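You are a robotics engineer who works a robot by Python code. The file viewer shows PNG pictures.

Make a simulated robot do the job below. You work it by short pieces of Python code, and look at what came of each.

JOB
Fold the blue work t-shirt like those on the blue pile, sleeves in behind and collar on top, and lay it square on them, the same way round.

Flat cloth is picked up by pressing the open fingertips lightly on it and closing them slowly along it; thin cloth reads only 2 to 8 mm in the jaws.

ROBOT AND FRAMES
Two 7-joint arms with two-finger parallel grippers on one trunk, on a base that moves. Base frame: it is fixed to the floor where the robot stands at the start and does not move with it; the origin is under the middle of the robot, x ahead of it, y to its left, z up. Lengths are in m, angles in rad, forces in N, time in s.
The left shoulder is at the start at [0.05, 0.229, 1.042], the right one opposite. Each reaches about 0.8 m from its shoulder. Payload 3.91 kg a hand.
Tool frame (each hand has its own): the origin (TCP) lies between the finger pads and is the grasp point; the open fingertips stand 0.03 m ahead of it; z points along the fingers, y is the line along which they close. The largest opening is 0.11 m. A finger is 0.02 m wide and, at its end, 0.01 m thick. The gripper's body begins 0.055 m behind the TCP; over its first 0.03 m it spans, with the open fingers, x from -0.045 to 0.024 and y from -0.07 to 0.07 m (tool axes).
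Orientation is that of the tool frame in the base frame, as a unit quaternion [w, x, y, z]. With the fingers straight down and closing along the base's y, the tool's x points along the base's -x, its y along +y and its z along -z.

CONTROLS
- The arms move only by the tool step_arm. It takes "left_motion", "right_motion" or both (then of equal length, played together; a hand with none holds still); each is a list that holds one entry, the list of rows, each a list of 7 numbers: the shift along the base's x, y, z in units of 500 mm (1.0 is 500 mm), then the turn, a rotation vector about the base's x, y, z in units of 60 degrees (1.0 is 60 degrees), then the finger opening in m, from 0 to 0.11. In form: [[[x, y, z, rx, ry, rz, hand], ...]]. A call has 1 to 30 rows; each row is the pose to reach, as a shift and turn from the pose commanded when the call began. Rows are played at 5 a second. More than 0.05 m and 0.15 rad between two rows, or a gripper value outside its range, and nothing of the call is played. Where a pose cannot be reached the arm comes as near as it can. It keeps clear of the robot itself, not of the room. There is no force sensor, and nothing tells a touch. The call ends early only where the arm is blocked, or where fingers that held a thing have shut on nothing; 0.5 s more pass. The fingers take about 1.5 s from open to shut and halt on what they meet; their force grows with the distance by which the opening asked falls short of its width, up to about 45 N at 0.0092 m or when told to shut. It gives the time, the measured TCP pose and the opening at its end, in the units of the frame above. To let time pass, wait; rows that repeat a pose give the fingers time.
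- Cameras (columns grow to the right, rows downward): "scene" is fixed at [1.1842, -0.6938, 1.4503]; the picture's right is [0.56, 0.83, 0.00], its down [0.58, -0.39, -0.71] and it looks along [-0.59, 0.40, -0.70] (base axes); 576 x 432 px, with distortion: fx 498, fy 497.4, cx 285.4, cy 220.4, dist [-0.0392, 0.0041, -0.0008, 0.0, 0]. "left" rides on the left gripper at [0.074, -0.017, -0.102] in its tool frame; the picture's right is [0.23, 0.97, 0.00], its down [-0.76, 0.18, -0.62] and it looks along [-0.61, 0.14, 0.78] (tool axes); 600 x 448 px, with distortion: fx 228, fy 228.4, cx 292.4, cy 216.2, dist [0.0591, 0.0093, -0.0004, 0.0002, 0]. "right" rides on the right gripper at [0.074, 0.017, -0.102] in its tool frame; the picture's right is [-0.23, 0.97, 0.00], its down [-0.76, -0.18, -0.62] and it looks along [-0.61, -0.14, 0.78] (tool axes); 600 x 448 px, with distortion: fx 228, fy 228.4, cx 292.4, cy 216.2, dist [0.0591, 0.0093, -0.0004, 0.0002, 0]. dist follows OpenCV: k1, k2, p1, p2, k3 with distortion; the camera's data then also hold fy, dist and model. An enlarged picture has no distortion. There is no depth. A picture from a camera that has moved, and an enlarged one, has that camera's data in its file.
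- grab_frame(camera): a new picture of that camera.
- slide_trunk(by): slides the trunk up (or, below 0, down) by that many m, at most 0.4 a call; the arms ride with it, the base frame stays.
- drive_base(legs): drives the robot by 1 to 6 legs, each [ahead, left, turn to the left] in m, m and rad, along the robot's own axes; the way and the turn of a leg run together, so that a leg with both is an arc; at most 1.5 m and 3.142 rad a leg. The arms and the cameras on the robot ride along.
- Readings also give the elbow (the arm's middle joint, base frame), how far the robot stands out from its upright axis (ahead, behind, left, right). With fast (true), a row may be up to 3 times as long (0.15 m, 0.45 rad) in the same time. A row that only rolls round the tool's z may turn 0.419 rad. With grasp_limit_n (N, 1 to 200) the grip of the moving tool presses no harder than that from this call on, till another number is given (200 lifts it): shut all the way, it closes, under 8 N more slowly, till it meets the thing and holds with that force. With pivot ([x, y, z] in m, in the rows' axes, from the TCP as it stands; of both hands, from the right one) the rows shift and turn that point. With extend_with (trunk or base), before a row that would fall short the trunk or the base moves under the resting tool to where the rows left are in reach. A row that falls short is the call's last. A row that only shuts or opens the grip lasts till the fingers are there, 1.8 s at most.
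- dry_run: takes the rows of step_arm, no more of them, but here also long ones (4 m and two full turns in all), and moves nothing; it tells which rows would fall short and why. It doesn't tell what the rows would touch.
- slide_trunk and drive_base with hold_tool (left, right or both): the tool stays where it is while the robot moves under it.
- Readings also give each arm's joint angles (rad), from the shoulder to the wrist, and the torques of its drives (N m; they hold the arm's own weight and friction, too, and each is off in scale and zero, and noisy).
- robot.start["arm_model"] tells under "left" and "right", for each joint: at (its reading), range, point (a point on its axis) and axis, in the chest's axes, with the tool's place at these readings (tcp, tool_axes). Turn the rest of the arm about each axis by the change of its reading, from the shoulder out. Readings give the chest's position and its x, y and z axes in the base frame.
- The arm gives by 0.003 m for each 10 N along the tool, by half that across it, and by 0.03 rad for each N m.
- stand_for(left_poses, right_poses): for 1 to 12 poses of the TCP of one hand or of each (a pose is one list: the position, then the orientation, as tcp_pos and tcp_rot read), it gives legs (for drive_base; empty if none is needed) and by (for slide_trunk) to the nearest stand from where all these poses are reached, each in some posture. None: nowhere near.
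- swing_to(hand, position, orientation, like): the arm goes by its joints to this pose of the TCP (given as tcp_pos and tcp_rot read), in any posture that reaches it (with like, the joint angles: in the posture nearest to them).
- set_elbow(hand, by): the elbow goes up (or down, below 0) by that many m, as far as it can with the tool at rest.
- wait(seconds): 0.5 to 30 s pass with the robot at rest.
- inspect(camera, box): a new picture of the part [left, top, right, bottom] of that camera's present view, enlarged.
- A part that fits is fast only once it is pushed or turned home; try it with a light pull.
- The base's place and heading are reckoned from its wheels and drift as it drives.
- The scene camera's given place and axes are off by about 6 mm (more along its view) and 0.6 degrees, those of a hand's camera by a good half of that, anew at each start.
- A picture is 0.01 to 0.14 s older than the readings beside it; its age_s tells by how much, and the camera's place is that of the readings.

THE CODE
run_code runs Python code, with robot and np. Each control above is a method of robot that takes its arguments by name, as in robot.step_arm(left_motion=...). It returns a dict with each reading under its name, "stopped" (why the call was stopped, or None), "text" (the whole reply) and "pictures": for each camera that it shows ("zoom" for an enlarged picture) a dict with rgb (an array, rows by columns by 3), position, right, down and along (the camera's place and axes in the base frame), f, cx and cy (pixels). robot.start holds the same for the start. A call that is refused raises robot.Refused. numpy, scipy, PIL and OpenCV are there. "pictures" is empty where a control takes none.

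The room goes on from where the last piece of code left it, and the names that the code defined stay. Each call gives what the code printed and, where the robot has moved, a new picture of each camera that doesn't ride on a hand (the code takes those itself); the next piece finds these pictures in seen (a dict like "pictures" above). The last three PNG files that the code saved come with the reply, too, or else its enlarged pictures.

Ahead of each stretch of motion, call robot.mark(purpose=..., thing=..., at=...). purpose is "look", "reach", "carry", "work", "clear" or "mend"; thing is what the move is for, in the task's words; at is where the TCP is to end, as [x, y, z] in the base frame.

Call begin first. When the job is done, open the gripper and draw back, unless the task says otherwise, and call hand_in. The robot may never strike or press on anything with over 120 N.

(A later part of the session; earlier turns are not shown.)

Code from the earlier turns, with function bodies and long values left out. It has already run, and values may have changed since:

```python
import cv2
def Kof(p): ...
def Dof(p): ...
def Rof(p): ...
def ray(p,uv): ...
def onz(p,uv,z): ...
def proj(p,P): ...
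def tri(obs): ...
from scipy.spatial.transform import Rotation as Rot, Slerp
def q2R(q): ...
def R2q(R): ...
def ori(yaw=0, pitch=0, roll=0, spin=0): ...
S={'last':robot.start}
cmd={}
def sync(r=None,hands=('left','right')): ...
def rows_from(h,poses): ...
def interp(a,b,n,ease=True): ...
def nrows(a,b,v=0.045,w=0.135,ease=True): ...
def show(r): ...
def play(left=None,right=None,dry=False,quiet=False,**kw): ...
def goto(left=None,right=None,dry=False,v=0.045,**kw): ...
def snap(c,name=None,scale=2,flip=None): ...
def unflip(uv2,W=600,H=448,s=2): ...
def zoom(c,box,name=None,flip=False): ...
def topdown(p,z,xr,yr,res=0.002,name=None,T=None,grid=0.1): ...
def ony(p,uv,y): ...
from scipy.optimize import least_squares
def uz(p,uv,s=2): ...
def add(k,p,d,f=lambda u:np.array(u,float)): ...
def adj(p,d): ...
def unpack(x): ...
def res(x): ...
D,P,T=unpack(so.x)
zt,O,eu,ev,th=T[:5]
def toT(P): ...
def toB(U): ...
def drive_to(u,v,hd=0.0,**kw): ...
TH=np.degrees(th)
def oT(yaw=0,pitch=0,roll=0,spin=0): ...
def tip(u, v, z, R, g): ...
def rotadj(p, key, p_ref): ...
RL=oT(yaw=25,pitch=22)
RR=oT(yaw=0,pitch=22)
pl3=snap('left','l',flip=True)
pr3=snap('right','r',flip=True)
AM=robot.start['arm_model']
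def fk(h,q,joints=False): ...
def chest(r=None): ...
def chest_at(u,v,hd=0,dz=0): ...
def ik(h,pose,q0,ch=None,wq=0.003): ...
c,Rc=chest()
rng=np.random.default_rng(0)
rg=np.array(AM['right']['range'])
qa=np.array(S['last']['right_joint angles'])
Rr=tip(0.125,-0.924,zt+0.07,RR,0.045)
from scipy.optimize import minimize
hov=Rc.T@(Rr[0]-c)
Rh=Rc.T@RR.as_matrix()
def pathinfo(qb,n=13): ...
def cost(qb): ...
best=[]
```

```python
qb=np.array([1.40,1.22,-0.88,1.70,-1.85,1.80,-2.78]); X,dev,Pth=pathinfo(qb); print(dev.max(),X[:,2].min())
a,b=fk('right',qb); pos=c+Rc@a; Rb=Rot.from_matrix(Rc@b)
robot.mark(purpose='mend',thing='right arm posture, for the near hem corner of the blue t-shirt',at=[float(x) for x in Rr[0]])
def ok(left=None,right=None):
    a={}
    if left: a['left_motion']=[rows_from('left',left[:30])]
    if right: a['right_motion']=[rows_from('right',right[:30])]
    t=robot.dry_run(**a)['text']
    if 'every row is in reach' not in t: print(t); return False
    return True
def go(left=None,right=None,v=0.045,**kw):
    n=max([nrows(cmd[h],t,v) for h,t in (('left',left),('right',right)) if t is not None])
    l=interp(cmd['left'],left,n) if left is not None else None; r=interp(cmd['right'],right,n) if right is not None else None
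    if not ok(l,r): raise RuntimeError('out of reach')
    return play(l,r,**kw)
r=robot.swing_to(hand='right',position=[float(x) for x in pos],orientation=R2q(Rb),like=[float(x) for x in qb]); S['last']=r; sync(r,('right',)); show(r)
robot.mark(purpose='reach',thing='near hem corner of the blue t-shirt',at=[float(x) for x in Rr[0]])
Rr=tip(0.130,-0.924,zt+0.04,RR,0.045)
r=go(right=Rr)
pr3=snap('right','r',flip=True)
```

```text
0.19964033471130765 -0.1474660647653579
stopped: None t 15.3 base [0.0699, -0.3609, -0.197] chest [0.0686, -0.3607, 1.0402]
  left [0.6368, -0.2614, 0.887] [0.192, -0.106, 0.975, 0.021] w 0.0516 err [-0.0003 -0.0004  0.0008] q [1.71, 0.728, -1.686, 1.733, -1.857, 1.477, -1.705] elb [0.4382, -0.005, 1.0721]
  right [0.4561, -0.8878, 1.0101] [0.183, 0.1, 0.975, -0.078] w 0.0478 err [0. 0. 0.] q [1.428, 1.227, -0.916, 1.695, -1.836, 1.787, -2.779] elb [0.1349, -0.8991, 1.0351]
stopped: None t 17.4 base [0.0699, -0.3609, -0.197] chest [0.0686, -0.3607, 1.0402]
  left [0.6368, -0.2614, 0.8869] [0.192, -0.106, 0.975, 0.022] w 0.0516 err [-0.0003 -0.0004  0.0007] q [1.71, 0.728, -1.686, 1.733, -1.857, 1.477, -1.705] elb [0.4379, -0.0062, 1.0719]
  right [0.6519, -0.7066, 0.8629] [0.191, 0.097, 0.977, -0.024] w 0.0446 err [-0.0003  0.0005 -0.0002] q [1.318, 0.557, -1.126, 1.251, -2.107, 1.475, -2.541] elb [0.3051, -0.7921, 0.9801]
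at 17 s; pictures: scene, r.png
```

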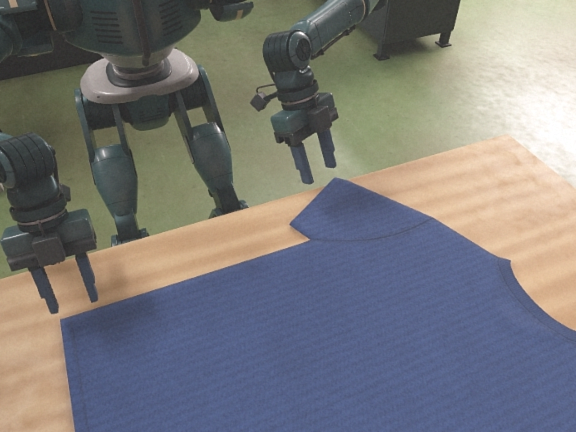

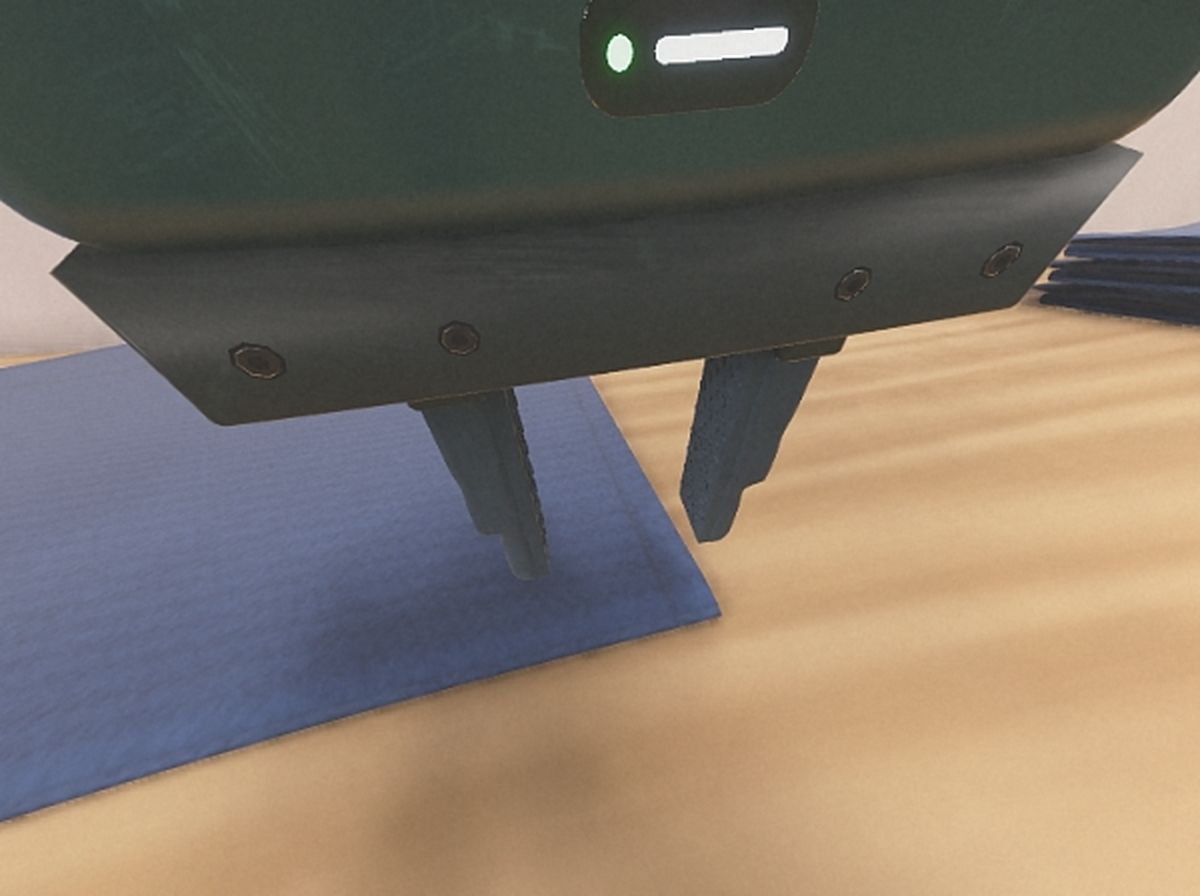

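```python
print('hem',toT(onz(pr3,unflip([(720,614),(0,822)]),0.799)).round(4))
def tippts(h,r=None,sx=0.01):
    r=r or S['last']; p=np.array(r[h+'_tcp_pos']); R=q2R(r[h+'_tcp_rot']); w=r[h+'_gripper_width']
    return p+R.apply([[sx,w/2,0.03],[sx,-w/2,0.03]])
print('R tips pred',(np.array([599,447])-proj(pr3,tippts('right')))*2+0.5,'seen (548,576),(700,541)')
print('L tips pred',(np.array([599,447])-proj(pl3,tippts('left')))*2+0.5,'seen (530,535),(693,572)')
print(S['last']['left_joint torques'],S['last']['right_joint torques'])
robot.mark(purpose='reach',thing='near sleeve and hem corner of the blue t-shirt',at=[float(x) for x in tip(0.043,-0.476,0.803,RL,0.05)[0]])
L=tip(0.045,-0.474,0.8035,RL,0.05); Rr=tip(0.140,-0.924,0.8035,RR,0.045)
r=go(L,Rr,v=0.018)
print(r['left_joint torques'],r['right_joint torques'])
pl4=snap('left','l',flip=True); pr4=snap('right','r',flip=True)
```

```text
hem [[ 0.1187 -0.9574  0.799 ]
 [ 0.1146 -0.7603  0.799 ]]
R tips pred [[550.41646902 575.47009202]
 [688.55737693 545.60209229]] seen (548,576),(700,541)
L tips pred [[526.76575594 545.18449906]
 [687.05379996 579.75185861]] seen (530,535),(693,572)
[11.96, 0.05, 7.34, -0.6, -0.11, -0.22, -0.17] [14.59, 0.8, 5.83, 1.27, -0.24, -0.43, 0.11]
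stopped: None t 19.1 base [0.0699, -0.3609, -0.197] chest [0.0686, -0.3607, 1.0402]
  left [0.6562, -0.2551, 0.8318] [0.188, -0.118, 0.975, 0.021] w 0.0485 err [-0.0001 -0.0011  0.0005] q [1.609, 0.709, -1.724, 1.644, -1.929, 1.374, -1.71] elb [0.4418, -0.0109, 1.0468]
  right [0.6619, -0.7089, 0.832] [0.191, 0.096, 0.977, -0.023] w 0.0446 err [-0.0002  0.0001  0.0007] q [1.281, 0.531, -1.147, 1.183, -2.126, 1.4, -2.566] elb [0.3079, -0.7851, 0.969]
[12.55, -0.21, 6.83, -0.34, -0.11, -0.18, -0.12] [15.08, 1.82, 5.76, 1.74, -0.14, -0.28, 0.04]
at 19 s; pictures: scene, l.png, r.png
```

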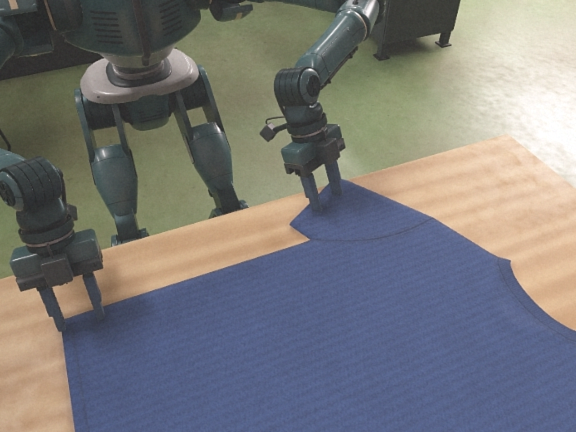

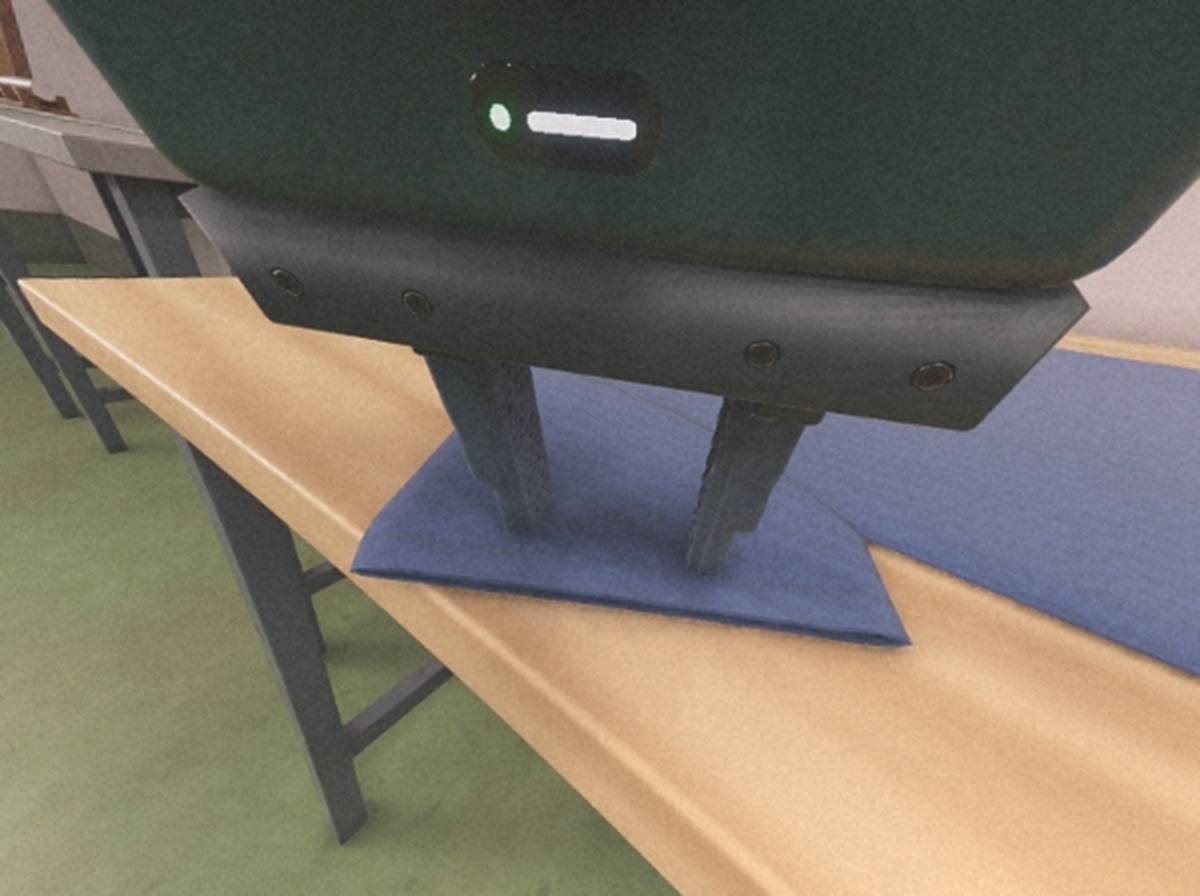

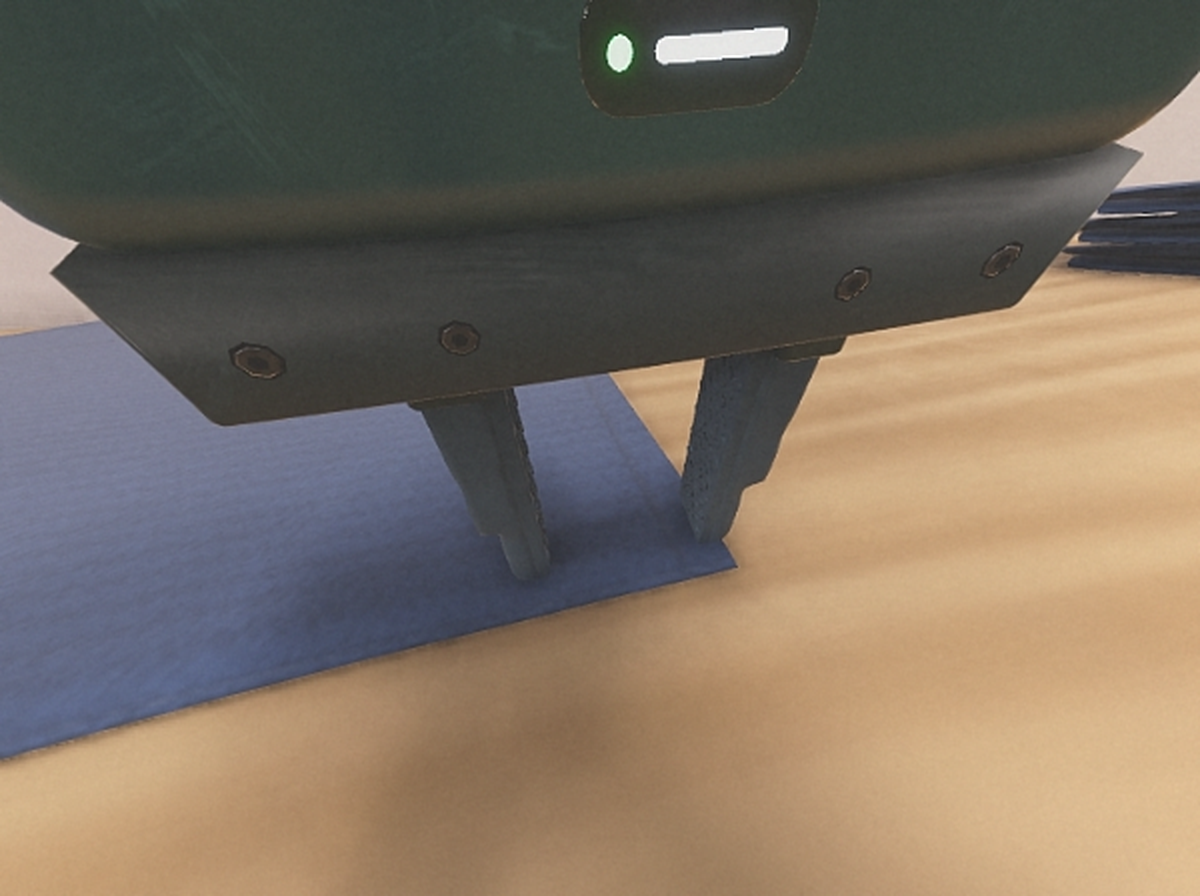

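```python
for a,b in [((409,645),(351,571)),((827,691),(911,644)),((806,599),(866,539))]:
    X,e=tri([(pl3,unflip(a)[0]),(pl4,unflip(b)[0])]); print('L',toT(X).round(4),np.round(e,4))
X,e=tri([(pr3,unflip((720,614))[0]),(pr4,unflip((737,566))[0])]); print('R',toT(X).round(4),np.round(e,4))
def jac(h,q):
    a,b=fk(h,q); J=[]
    for i in range(7):
        d=np.array(q,float); d[i]+=1e-5; a2,b2=fk(h,d); J.append(((a2+b2[:,2]*0.03)-(a+b[:,2]*0.03))/1e-5)
    return np.array(J).T
def fz(h,r,r0):
    J=jac(h,r[h+'_joint angles']); dt=np.array(r[h+'_joint torques'])-r0[h+'_joint torques']
    return -(J[2]@dt)/(J[2]@J[2])
def shift(p,du=0,dv=0,dz=0,g=None): return (p[0]+du*eu+dv*ev+np.array([0,0,dz]),p[1],p[2] if g is None else g)
r0=S['last']
r=play([shift(cmd['left'],dz=-0.004)],[shift(cmd['right'],dv=0.002,dz=-0.004)])
print([round(fz(h,r,r0),1) for h in('left','right')],r['left_joint torques'],r['right_joint torques'])
```

```text
L [-0.0134 -0.4245  0.798 ] [0.0001 0.0001]
L [ 0.0735 -0.5598  0.7967] [0.0003 0.0003]
L [ 0.1195 -0.5404  0.7947] [0.0001 0.0001]
R [ 0.1162 -0.9562  0.802 ] [0.0001 0.0001]
stopped: None t 19.8 base [0.0699, -0.3609, -0.197] chest [0.068, -0.3606, 1.0403]
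  left [0.656, -0.2552, 0.8299] [0.19, -0.118, 0.975, 0.022] w 0.0485 err [-0.0003 -0.0012  0.0026] q [1.606, 0.707, -1.726, 1.644, -1.936, 1.368, -1.707] elb [0.442, -0.011, 1.0461]
  right [0.6619, -0.7076, 0.8311] [0.194, 0.096, 0.976, -0.025] w 0.0449 err [-0.0005 -0.0006  0.0038] q [1.279, 0.527, -1.148, 1.183, -2.133, 1.396, -2.56] elb [0.3079, -0.7851, 0.969]
[np.float64(2.5), np.float64(4.2)] [11.44, 0.25, 5.72, 0.23, 0.11, -0.21, -0.07] [12.5, 0.24, 4.27, 1.78, 0.28, -0.13, 0.1]
at 20 s; pictures: scene
```

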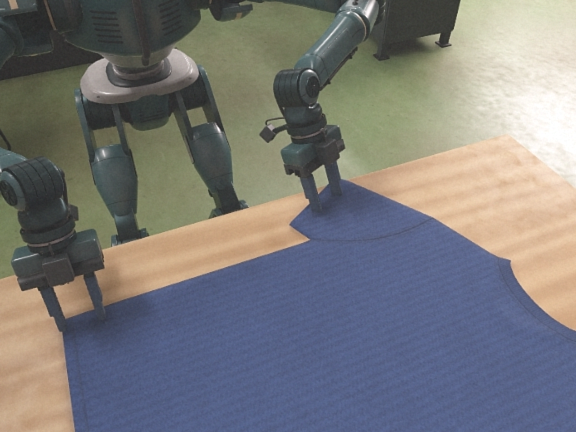

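```python
n=10
Ls=[shift(cmd['left'],dz=-0.001*min(1,i/2),g=0.05*(1-i/n)) for i in range(1,n+1)]
Rs=[shift(cmd['right'],dv=0.016*i/n,g=0.045*(1-i/n)) for i in range(1,n+1)]
r=play(Ls+[Ls[-1]],Rs+[Rs[-1]])
print([round(fz(h,r,r0),1) for h in('left','right')])
pl4=snap('left','l',flip=True); pr4=snap('right','r',flip=True)
```

```text
stopped: None t 22.1 base [0.0699, -0.3609, -0.197] chest [0.0679, -0.3605, 1.0402]
  left [0.6562, -0.2559, 0.8296] [0.193, -0.117, 0.974, 0.02] w 0.0048 err [-0.0001 -0.0019  0.0033] q [1.604, 0.709, -1.726, 1.649, -1.946, 1.363, -1.702] elb [0.442, -0.011, 1.0451]
  right [0.6654, -0.6919, 0.831] [0.194, 0.096, 0.976, -0.024] w 0.0048 err [-0.0001 -0.0006  0.0037] q [1.285, 0.497, -1.159, 1.18, -2.142, 1.4, -2.534] elb [0.3139, -0.777, 0.9689]
[np.float64(4.1), np.float64(4.6)]
at 22 s; pictures: scene, l.png, r.png
```

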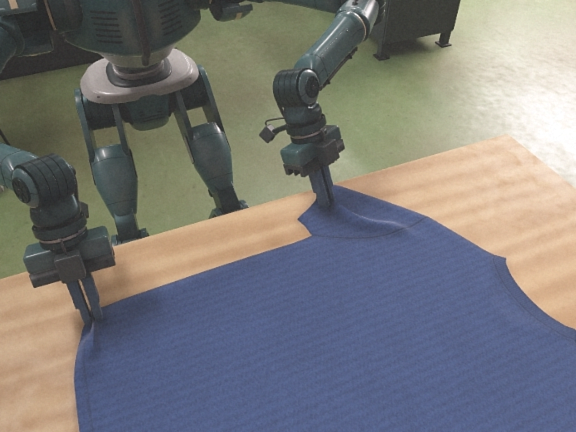

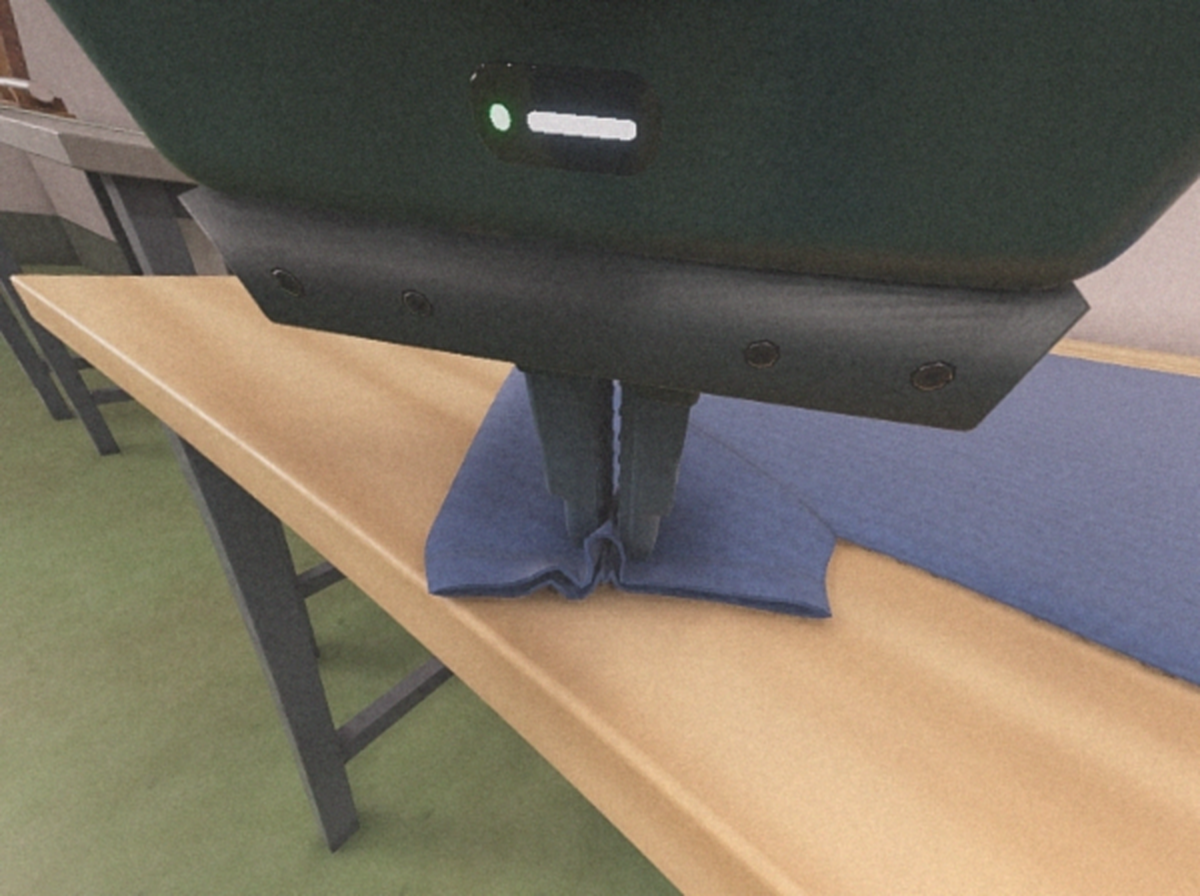

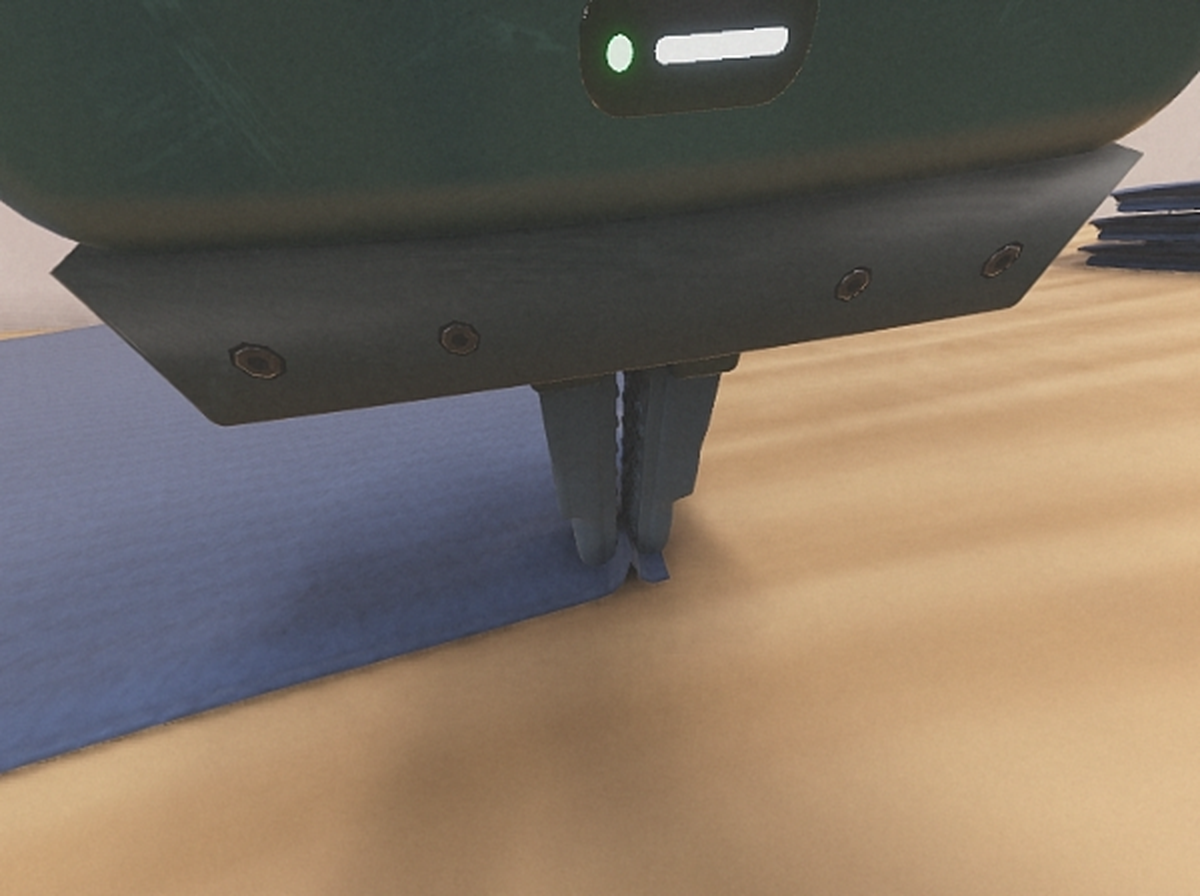

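```python
L0,R0=cmd['left'],cmd['right']
d=0.185; n=13
def ease(t): return 0.4*t+0.6*(3*t*t-2*t**3)
Ls=[shift(L0,dz=0.010)]+[shift(L0,du=-d*ease(i/n),dz=0.010+0.008*min(1,i/3)) for i in range(1,n+1)]
Rs=[shift(R0,dz=0.010)]+[shift(R0,du=-d*ease(i/n),dz=0.010+0.006*min(1,i/3)) for i in range(1,n+1)]
robot.mark(purpose='work',thing='blue t-shirt: draw it nearer',at=[float(x) for x in Ls[-1][0]])
assert ok(Ls,Rs)
r=play(Ls,Rs)
pl4=snap('left','l',flip=True); pr4=snap('right','r',flip=True)
def scn(): return adj(snap('scene'),D['s'])
s5=scn(); topdown(s5,0.802,(-0.25,0.65),(-1.15,-0.05),res=0.001,name='t',T=toB,grid=0.05);
```

```text
stopped: None t 25.4 base [0.0699, -0.3609, -0.197] chest [0.0687, -0.3608, 1.0397]
  left [0.4747, -0.2184, 0.8446] [0.19, -0.117, 0.975, 0.021] w 0.0046 err [-0.0001 -0.0003  0.0003] q [1.662, 1.0, -1.747, 2.396, -1.983, 1.567, -1.293] elb [0.3909, 0.0642, 1.0529]
  right [0.4838, -0.6554, 0.8434] [0.191, 0.096, 0.977, -0.021] w 0.0048 err [-0.0003  0.0001  0.0001] q [1.121, 0.894, -1.105, 2.077, -2.11, 1.611, -2.093] elb [0.216, -0.8581, 0.9572]
at 26 s; pictures: scene, l.png, r.png, t.png
```

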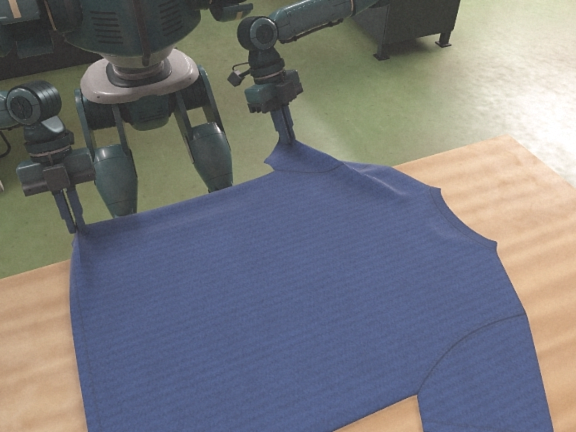

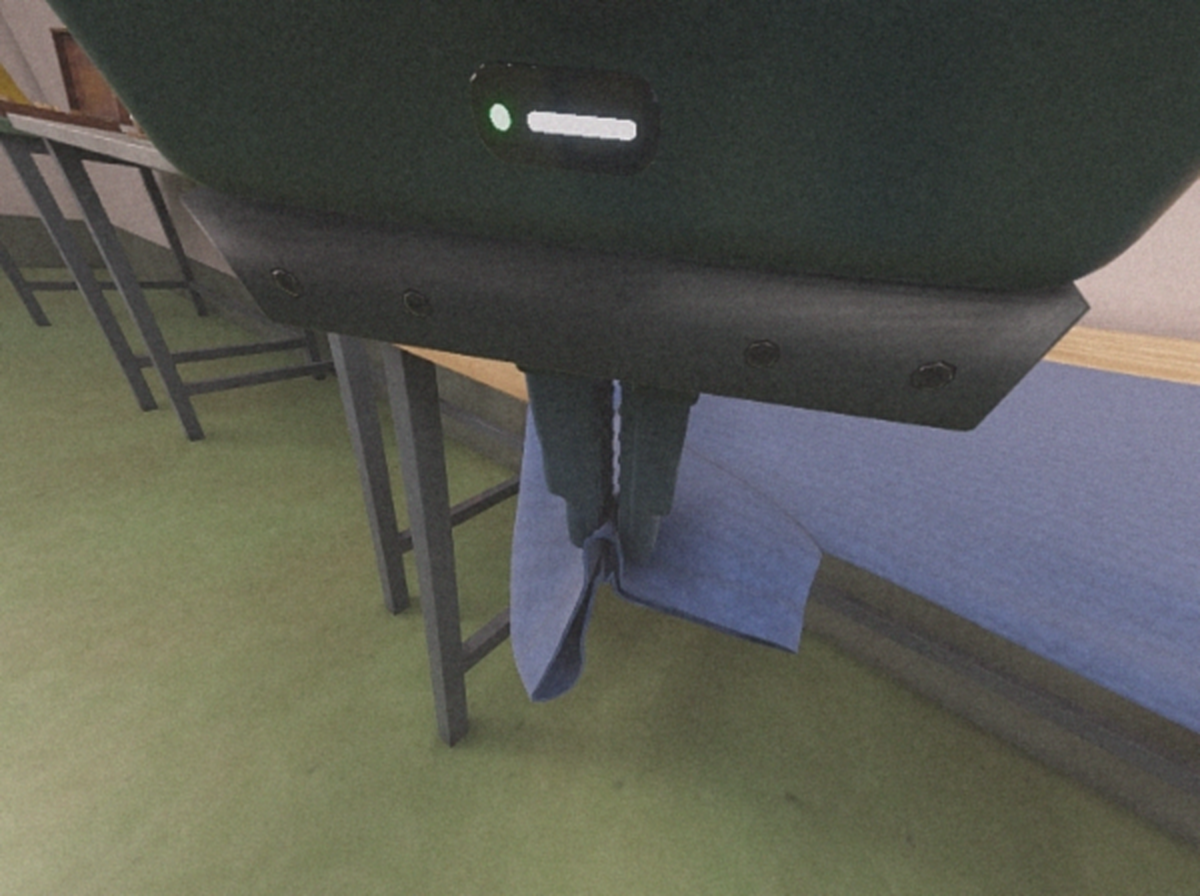

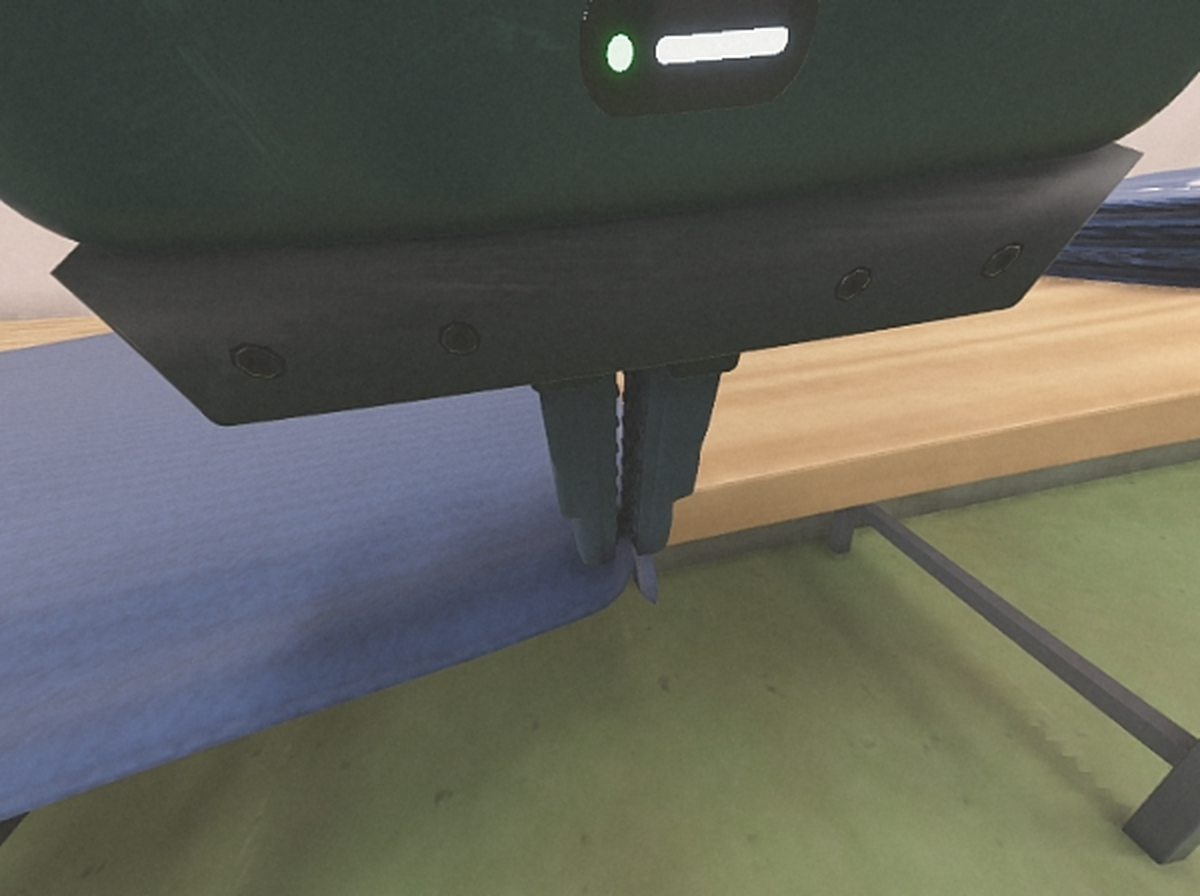

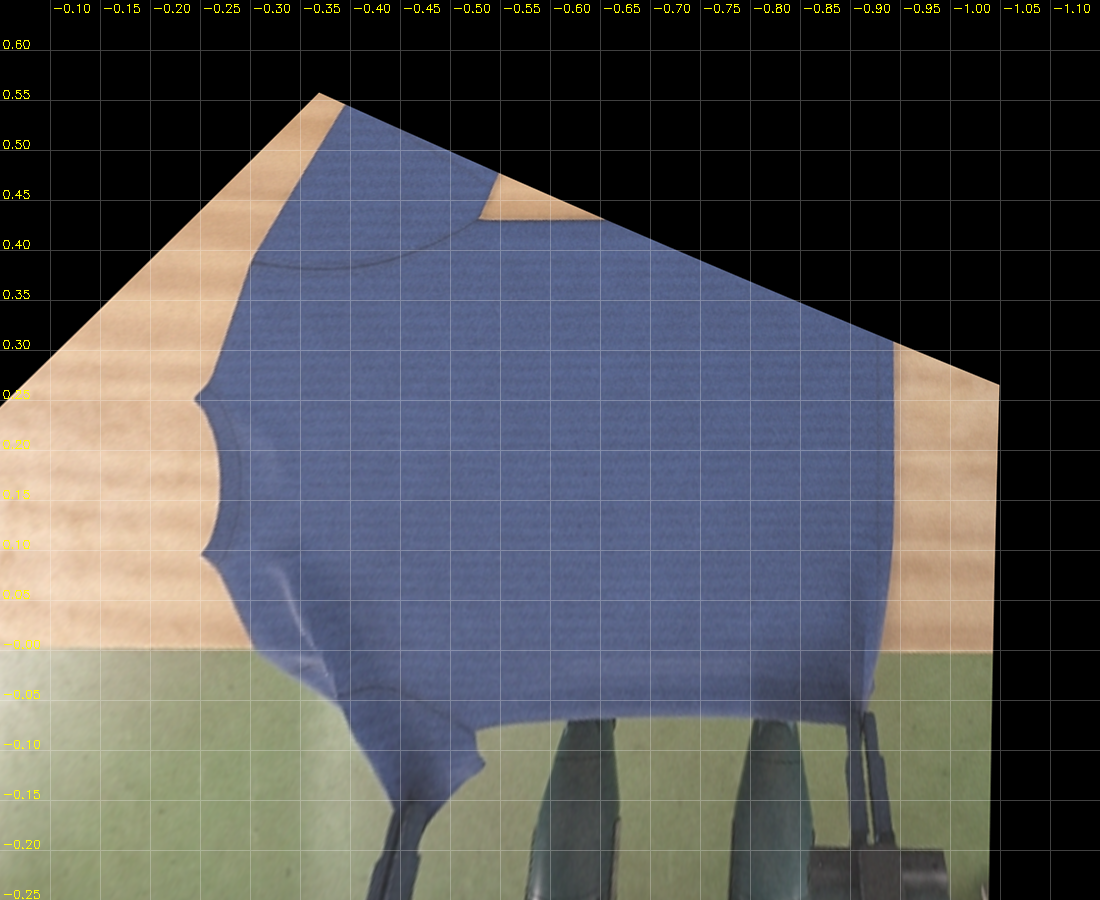

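```python
def tipT(pose): return toT(pose[0]+pose[1].apply([0,0,0.03]))
print(tipT(cmd['left']),tipT(cmd['right']))
qL=np.array(S['last']['left_joint angles']); qR=np.array(S['last']['right_joint angles'])
def test(seqs,ch,q0={'left':qL,'right':qR}):
    for h,seq in seqs.items():
        q=q0[h]
        for nme,p in seq:
            q,e=ik(h,p,q,ch); rg=np.array(AM[h]['range']); m=np.minimum(q-rg[:,0],rg[:,1]-q)
            print('  ',h,nme,'err %.4f'%e,q.round(2),'margin %.2f j%d'%(m.min(),m.argmin()+1))
for (ub,dz) in [(-0.19,0.12),(-0.21,0.15)]:
    print(ub,dz)
    test({'left':[('up',tip(0.04,-0.474,0.965,oT(12,-5),0)),('end',tip(0.19,-0.474,0.815,oT(0,-38),0)),('far0',tip(0.50,-0.465,0.80,oT(-25,28),0)),('far1',tip(0.31,-0.465,0.96,oT(-12,40),0)),('far2',tip(0.15,-0.465,0.82,oT(0,50),0))],
      'right':[('up',tip(0.04,-0.908,0.88,oT(0,-5),0)),('end',tip(0.09,-0.908,0.815,oT(0,-38),0)),('far0',tip(0.405,-0.91,0.80,oT(0,5),0)),('far1',tip(0.31,-0.895,0.88,oT(0,30),0)),('far2',tip(0.25,-0.895,0.82,oT(0,60),0))]},chest_at(ub,-0.70,0,dz))
```

```text
[-0.14   -0.474   0.8165] [-0.045  -0.906   0.8155]
-0.19 0.12
   left up err 0.0217 [ 1.69  1.21 -1.59  2.5  -1.32  1.62 -1.64] margin 0.01 j4
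   left end err 0.0001 [ 1.3   0.66 -1.71  1.38 -1.29  1.73 -2.43] margin 0.27 j6
   left far0 err 0.0181 [ 1.42  0.52 -1.91  0.98 -1.58  0.64 -2.99] margin 0.01 j7
   left far1 err 0.0002 [ 1.59  1.18 -1.71  2.19 -2.21  1.02 -2.14] margin 0.32 j4
   left far2 err 0.0303 [-0.66  0.3   0.09  2.48 -2.85  0.95 -2.99] margin 0.01 j5
   right up err 0.0145 [ 0.92  1.08 -1.19  2.5  -1.78  1.71 -1.78] margin 0.01 j4
   right end err 0.0001 [ 0.88  0.81 -1.24  1.83 -1.51  1.87 -2.12] margin 0.14 j6
   right far0 err 0.0001 [ 1.18  0.48 -1.32  1.07 -1.95  1.39 -2.57] margin 0.44 j7
   right far1 err 0.0001 [ 1.04  0.87 -1.25  2.04 -2.38  1.4  -2.01] margin 0.47 j4
   right far2 err 0.0470 [ 1.69  0.39 -2.56  2.21 -2.85  1.49 -0.71] margin 0.01 j3
-0.21 0.15
   left up err 0.0078 [ 1.64  1.21 -1.68  2.5  -1.48  1.54 -1.65] margin 0.01 j4
   left end err 0.0002 [ 1.26  0.58 -1.72  1.2  -1.32  1.72 -2.52] margin 0.29 j6
   left far0 err 0.0299 [ 1.36  0.44 -1.94  0.84 -1.57  0.58 -2.99] margin 0.01 j7
   left far1 err 0.0002 [ 1.51  1.12 -1.72  2.1  -2.28  0.96 -2.14] margin 0.42 j4
   left far2 err 0.0322 [-0.59  0.31  0.05  2.35 -2.85  0.88 -2.99] margin 0.01 j5
   right up err 0.0000 [ 0.87  1.09 -1.25  2.47 -1.92  1.64 -1.81] margin 0.04 j4
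   right end err 0.0001 [ 0.86  0.75 -1.26  1.68 -1.57  1.85 -2.21] margin 0.16 j6
   right far0 err 0.0001 [ 1.17  0.37 -1.34  0.85 -1.94  1.31 -2.67] margin 0.33 j7
   right far1 err 0.0001 [ 1.    0.83 -1.26  1.93 -2.43  1.32 -2.05] margin 0.43 j5
   right far2 err 0.0507 [ 1.62  0.36 -2.56  2.07 -2.85  1.41 -0.72] margin 0.01 j3
at 26 s; pictures: none, as the robot has not moved
```

```python
uf=0.040
def arcL(a):
    t=np.radians(a); return tip(uf-0.18*np.cos(t),-0.474,0.8165+0.18*0.78*np.sin(t),oT(25-25*a/180,22-57*a/180),0)
def arcR(a):
    t=np.radians(a); return tip(uf-0.085*np.cos(t),-0.907,0.8155+0.085*0.70*np.sin(t),oT(0,22-57*a/180),0)
A=[90*ease(i/11) for i in range(1,12)]
Ls=[arcL(a) for a in A]; Rs=[arcR(a) for a in A]
robot.mark(purpose='work',thing='fold the near side and sleeve of the blue t-shirt in',at=[float(x) for x in arcL(180)[0]])
assert ok(Ls,Rs)
r=play(Ls,Rs)
s5=snap('scene','s')
pl4=snap('left','l',flip=True); pr4=snap('right','r',flip=True)
```

```text
stopped: None t 28.2 base [0.0699, -0.3609, -0.197] chest [0.0685, -0.3607, 1.0421]
  left [0.6652, -0.2512, 0.9871] [-0.057, -0.013, 0.998, -0.004] w 0.0046 err [-0.0005 -0.0009  0.0004] q [1.813, 0.503, -1.567, 1.023, -1.363, 1.864, -2.363] elb [0.456, -0.0698, 1.11]
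  right [0.5806, -0.675, 0.9048] [-0.054, 0.097, 0.994, 0.005] w 0.0048 err [-0.001   0.0008 -0.    ] q [1.552, 0.504, -1.351, 1.127, -1.613, 1.843, -2.515] elb [0.323, -0.78, 1.041]
at 29 s; pictures: scene, s.png, l.png, r.png
```

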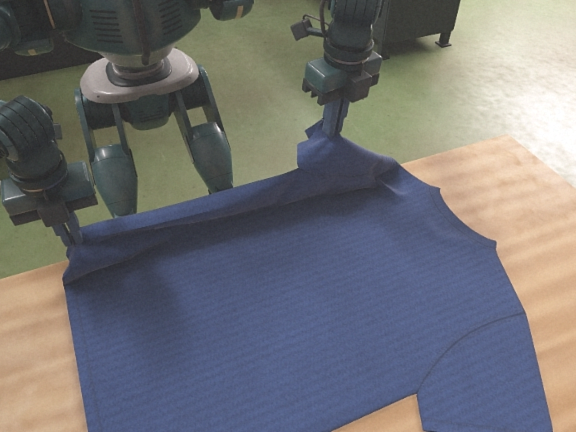

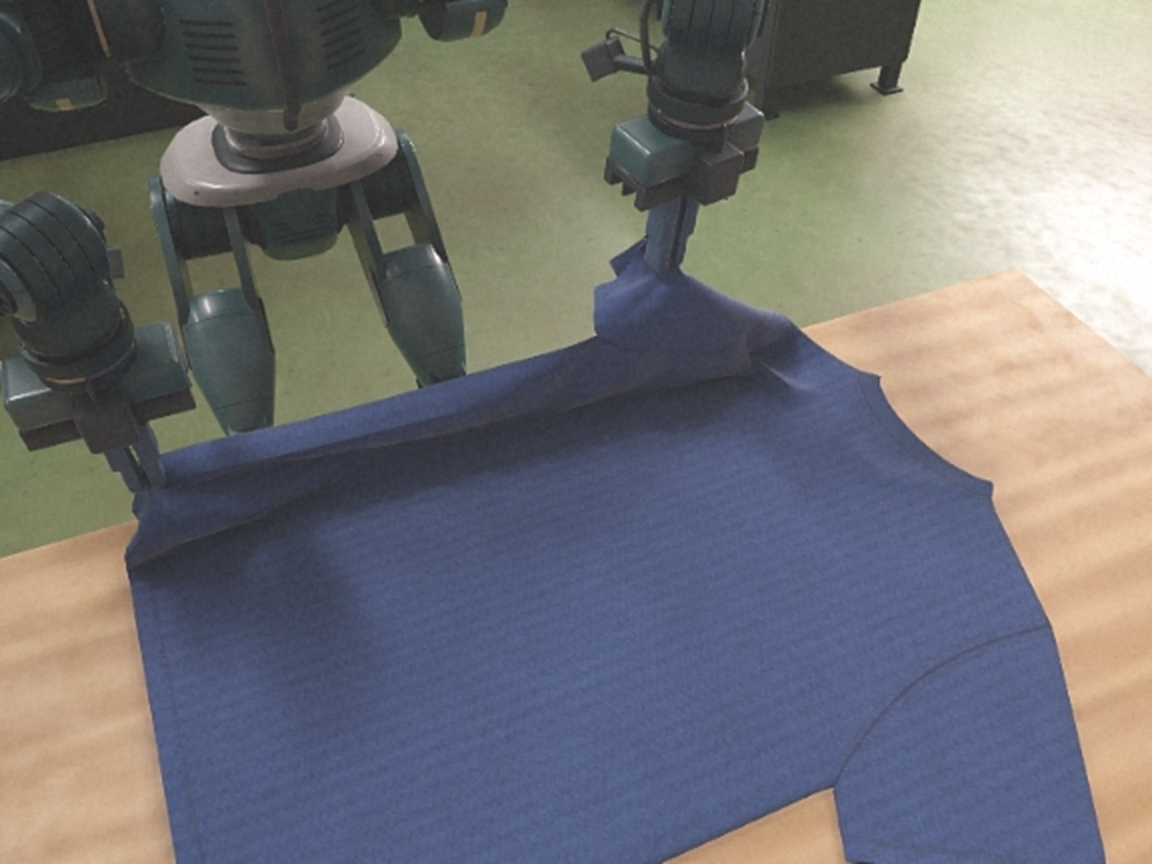

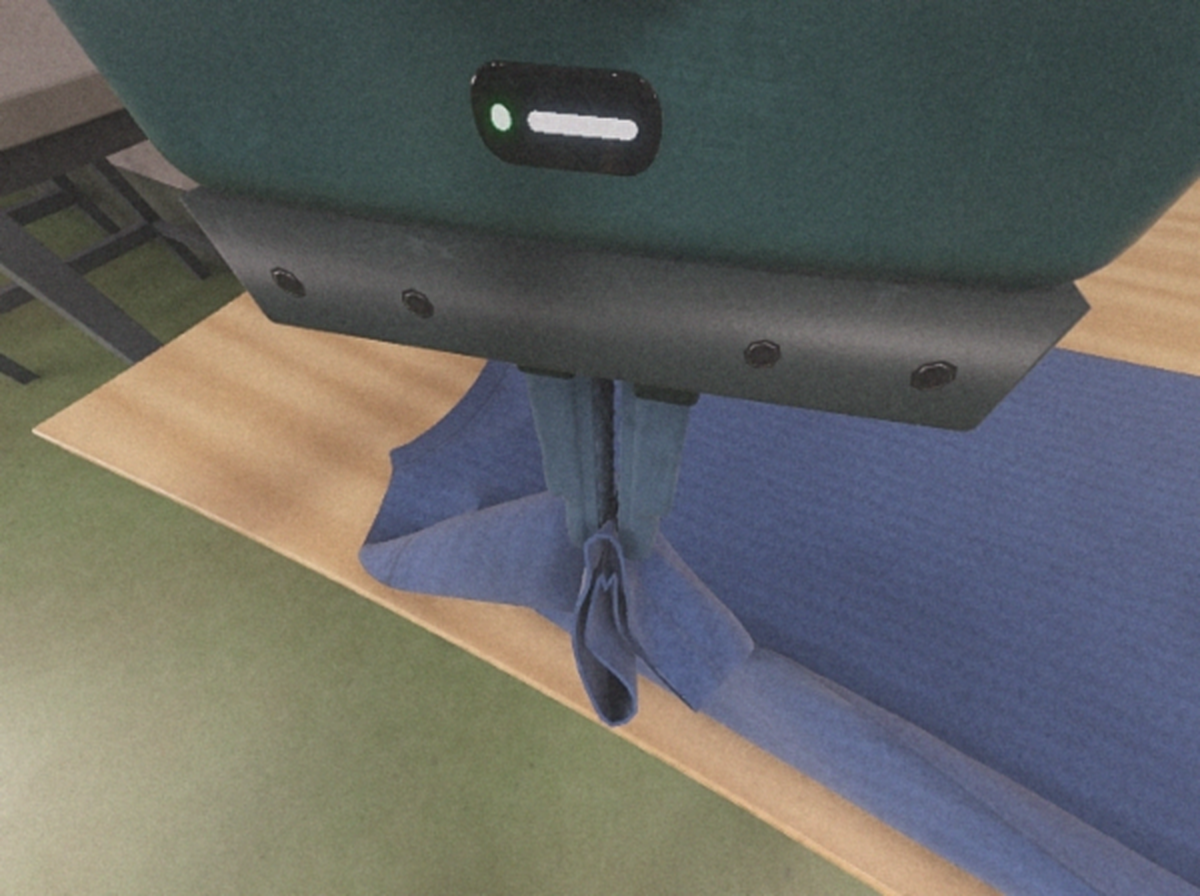

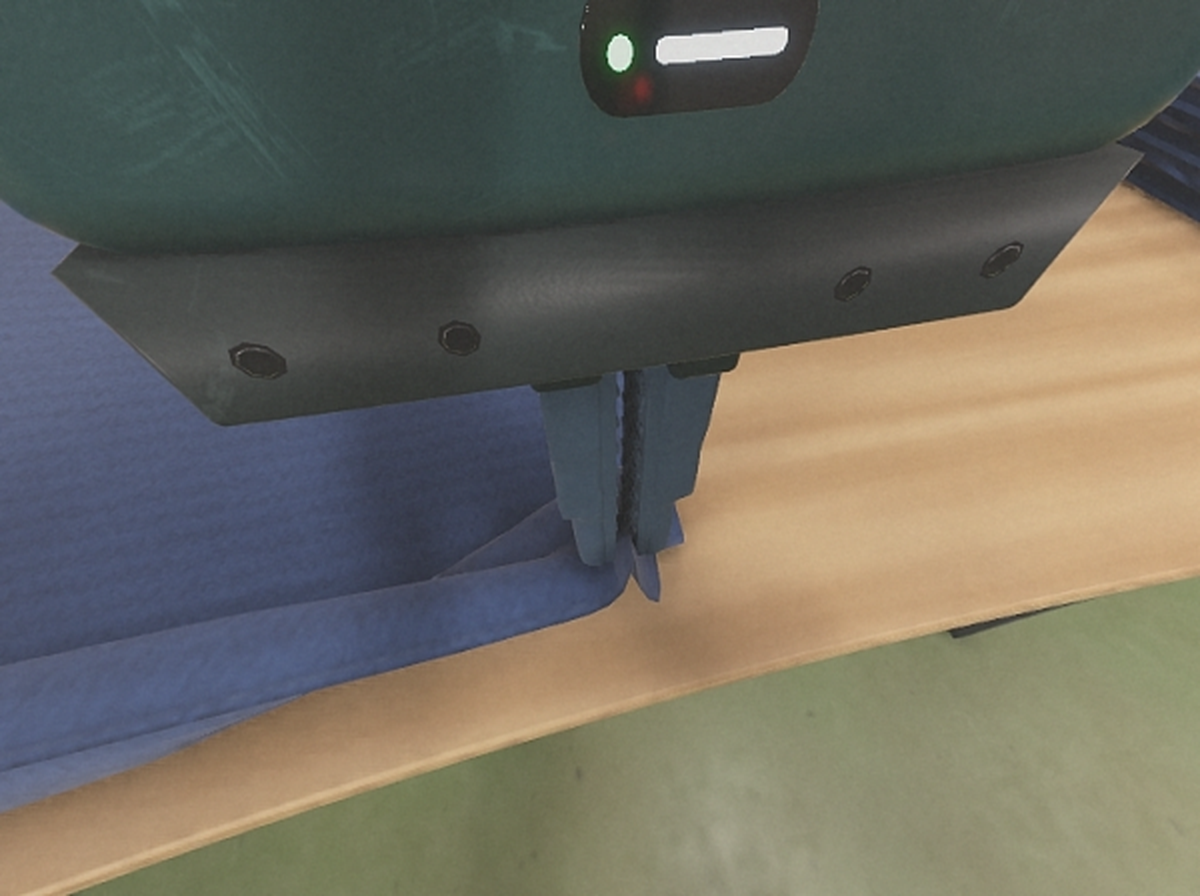

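```python
keep=dict(cmd)
r=drive_to(-0.26,-0.70,hold_tool='both')
print([ (cmd[h][0]-keep[h][0]).round(4) for h in cmd])
qL=np.array(r['left_joint angles']); qR=np.array(r['right_joint angles'])
def arcL(a,end=-45,ue=0.18):
    t=np.radians(a); s=(a-90)/90; return tip(uf-ue*np.cos(t),-0.474+0.004*s,0.8165+0.18*0.78*np.sin(t),oT(12.5*(1-s),-6.5+(end+6.5)*s),0)
def arcR(a,end=-45,ue=0.085):
    t=np.radians(a); s=(a-90)/90; return tip(uf-ue*np.cos(t),-0.907-0.002*s,0.8155+0.085*0.70*np.sin(t),oT(0,-6.5+(end+6.5)*s),0)
for end in (-25,-35,-45):
    A=[90+90*ease(i/11) for i in range(1,12)]
    print(end,ok([arcL(a,end,0.16) for a in A],[arcR(a,end,0.065) for a in A]))
```

```text
stopped: None t 34.4 base [0.3214, -0.4148, -0.182] chest [0.3201, -0.4132, 1.0417]
  left [0.6622, -0.2487, 0.9871] [-0.056, -0.013, 0.998, -0.004] w 0.0046 err [0. 0. 0.] q [1.916, 1.086, -1.449, 2.222, -1.059, 1.815, -1.705] elb [0.6102, 0.0351, 1.099]
  right [0.5802, -0.6738, 0.905] [-0.058, 0.094, 0.994, 0.005] w 0.0048 err [0. 0. 0.] q [1.463, 1.023, -1.244, 2.314, -1.337, 1.813, -1.82] elb [0.4529, -0.9309, 1.0289]
base in T [-0.263 -0.701  0.   ] 0.76
[array([-0.0035,  0.0016,  0.0004]), array([-0.0014,  0.002 ,  0.0002])]
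-25 True
-35 True
-45 True
at 35 s; pictures: scene
```

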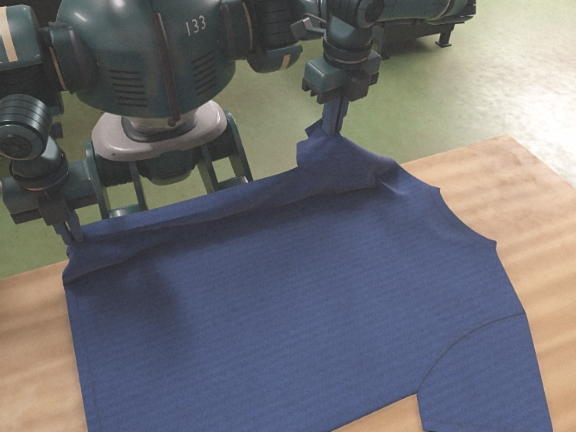

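```python
A=[90+75*ease(i/11) for i in range(1,12)]
Ls=[arcL(a,-58,0.165) for a in A]; Rs=[arcR(a,-58,0.07) for a in A]
assert ok(Ls,Rs)
r=play(Ls,Rs)
print(tipT(cmd['left']),tipT(cmd['right']))
s5=snap('scene','s')
pl4=snap('left','l',flip=True); pr4=snap('right','r',flip=True)
```

```text
stopped: None t 37.6 base [0.3213, -0.4148, -0.182] chest [0.3198, -0.4131, 1.0417]
  left [0.8396, -0.2822, 0.8722] [-0.413, 0.074, 0.907, 0.033] w 0.0046 err [-0.0022 -0.0006 -0.0002] q [1.806, 0.215, -2.562, 0.764, -0.45, 2.009, -2.873] elb [0.7181, -0.1987, 1.0962]
  right [0.6662, -0.6945, 0.85] [-0.414, 0.09, 0.905, 0.04] w 0.0048 err [-0.0004 -0.0002 -0.0004] q [1.649, 0.625, -1.915, 1.405, -0.866, 1.923, -2.358] elb [0.5529, -0.86, 1.056]
[ 0.19937776 -0.47066667  0.85283819] [ 0.10761481 -0.90866667  0.83089973]
at 38 s; pictures: scene, s.png, l.png, r.png
```

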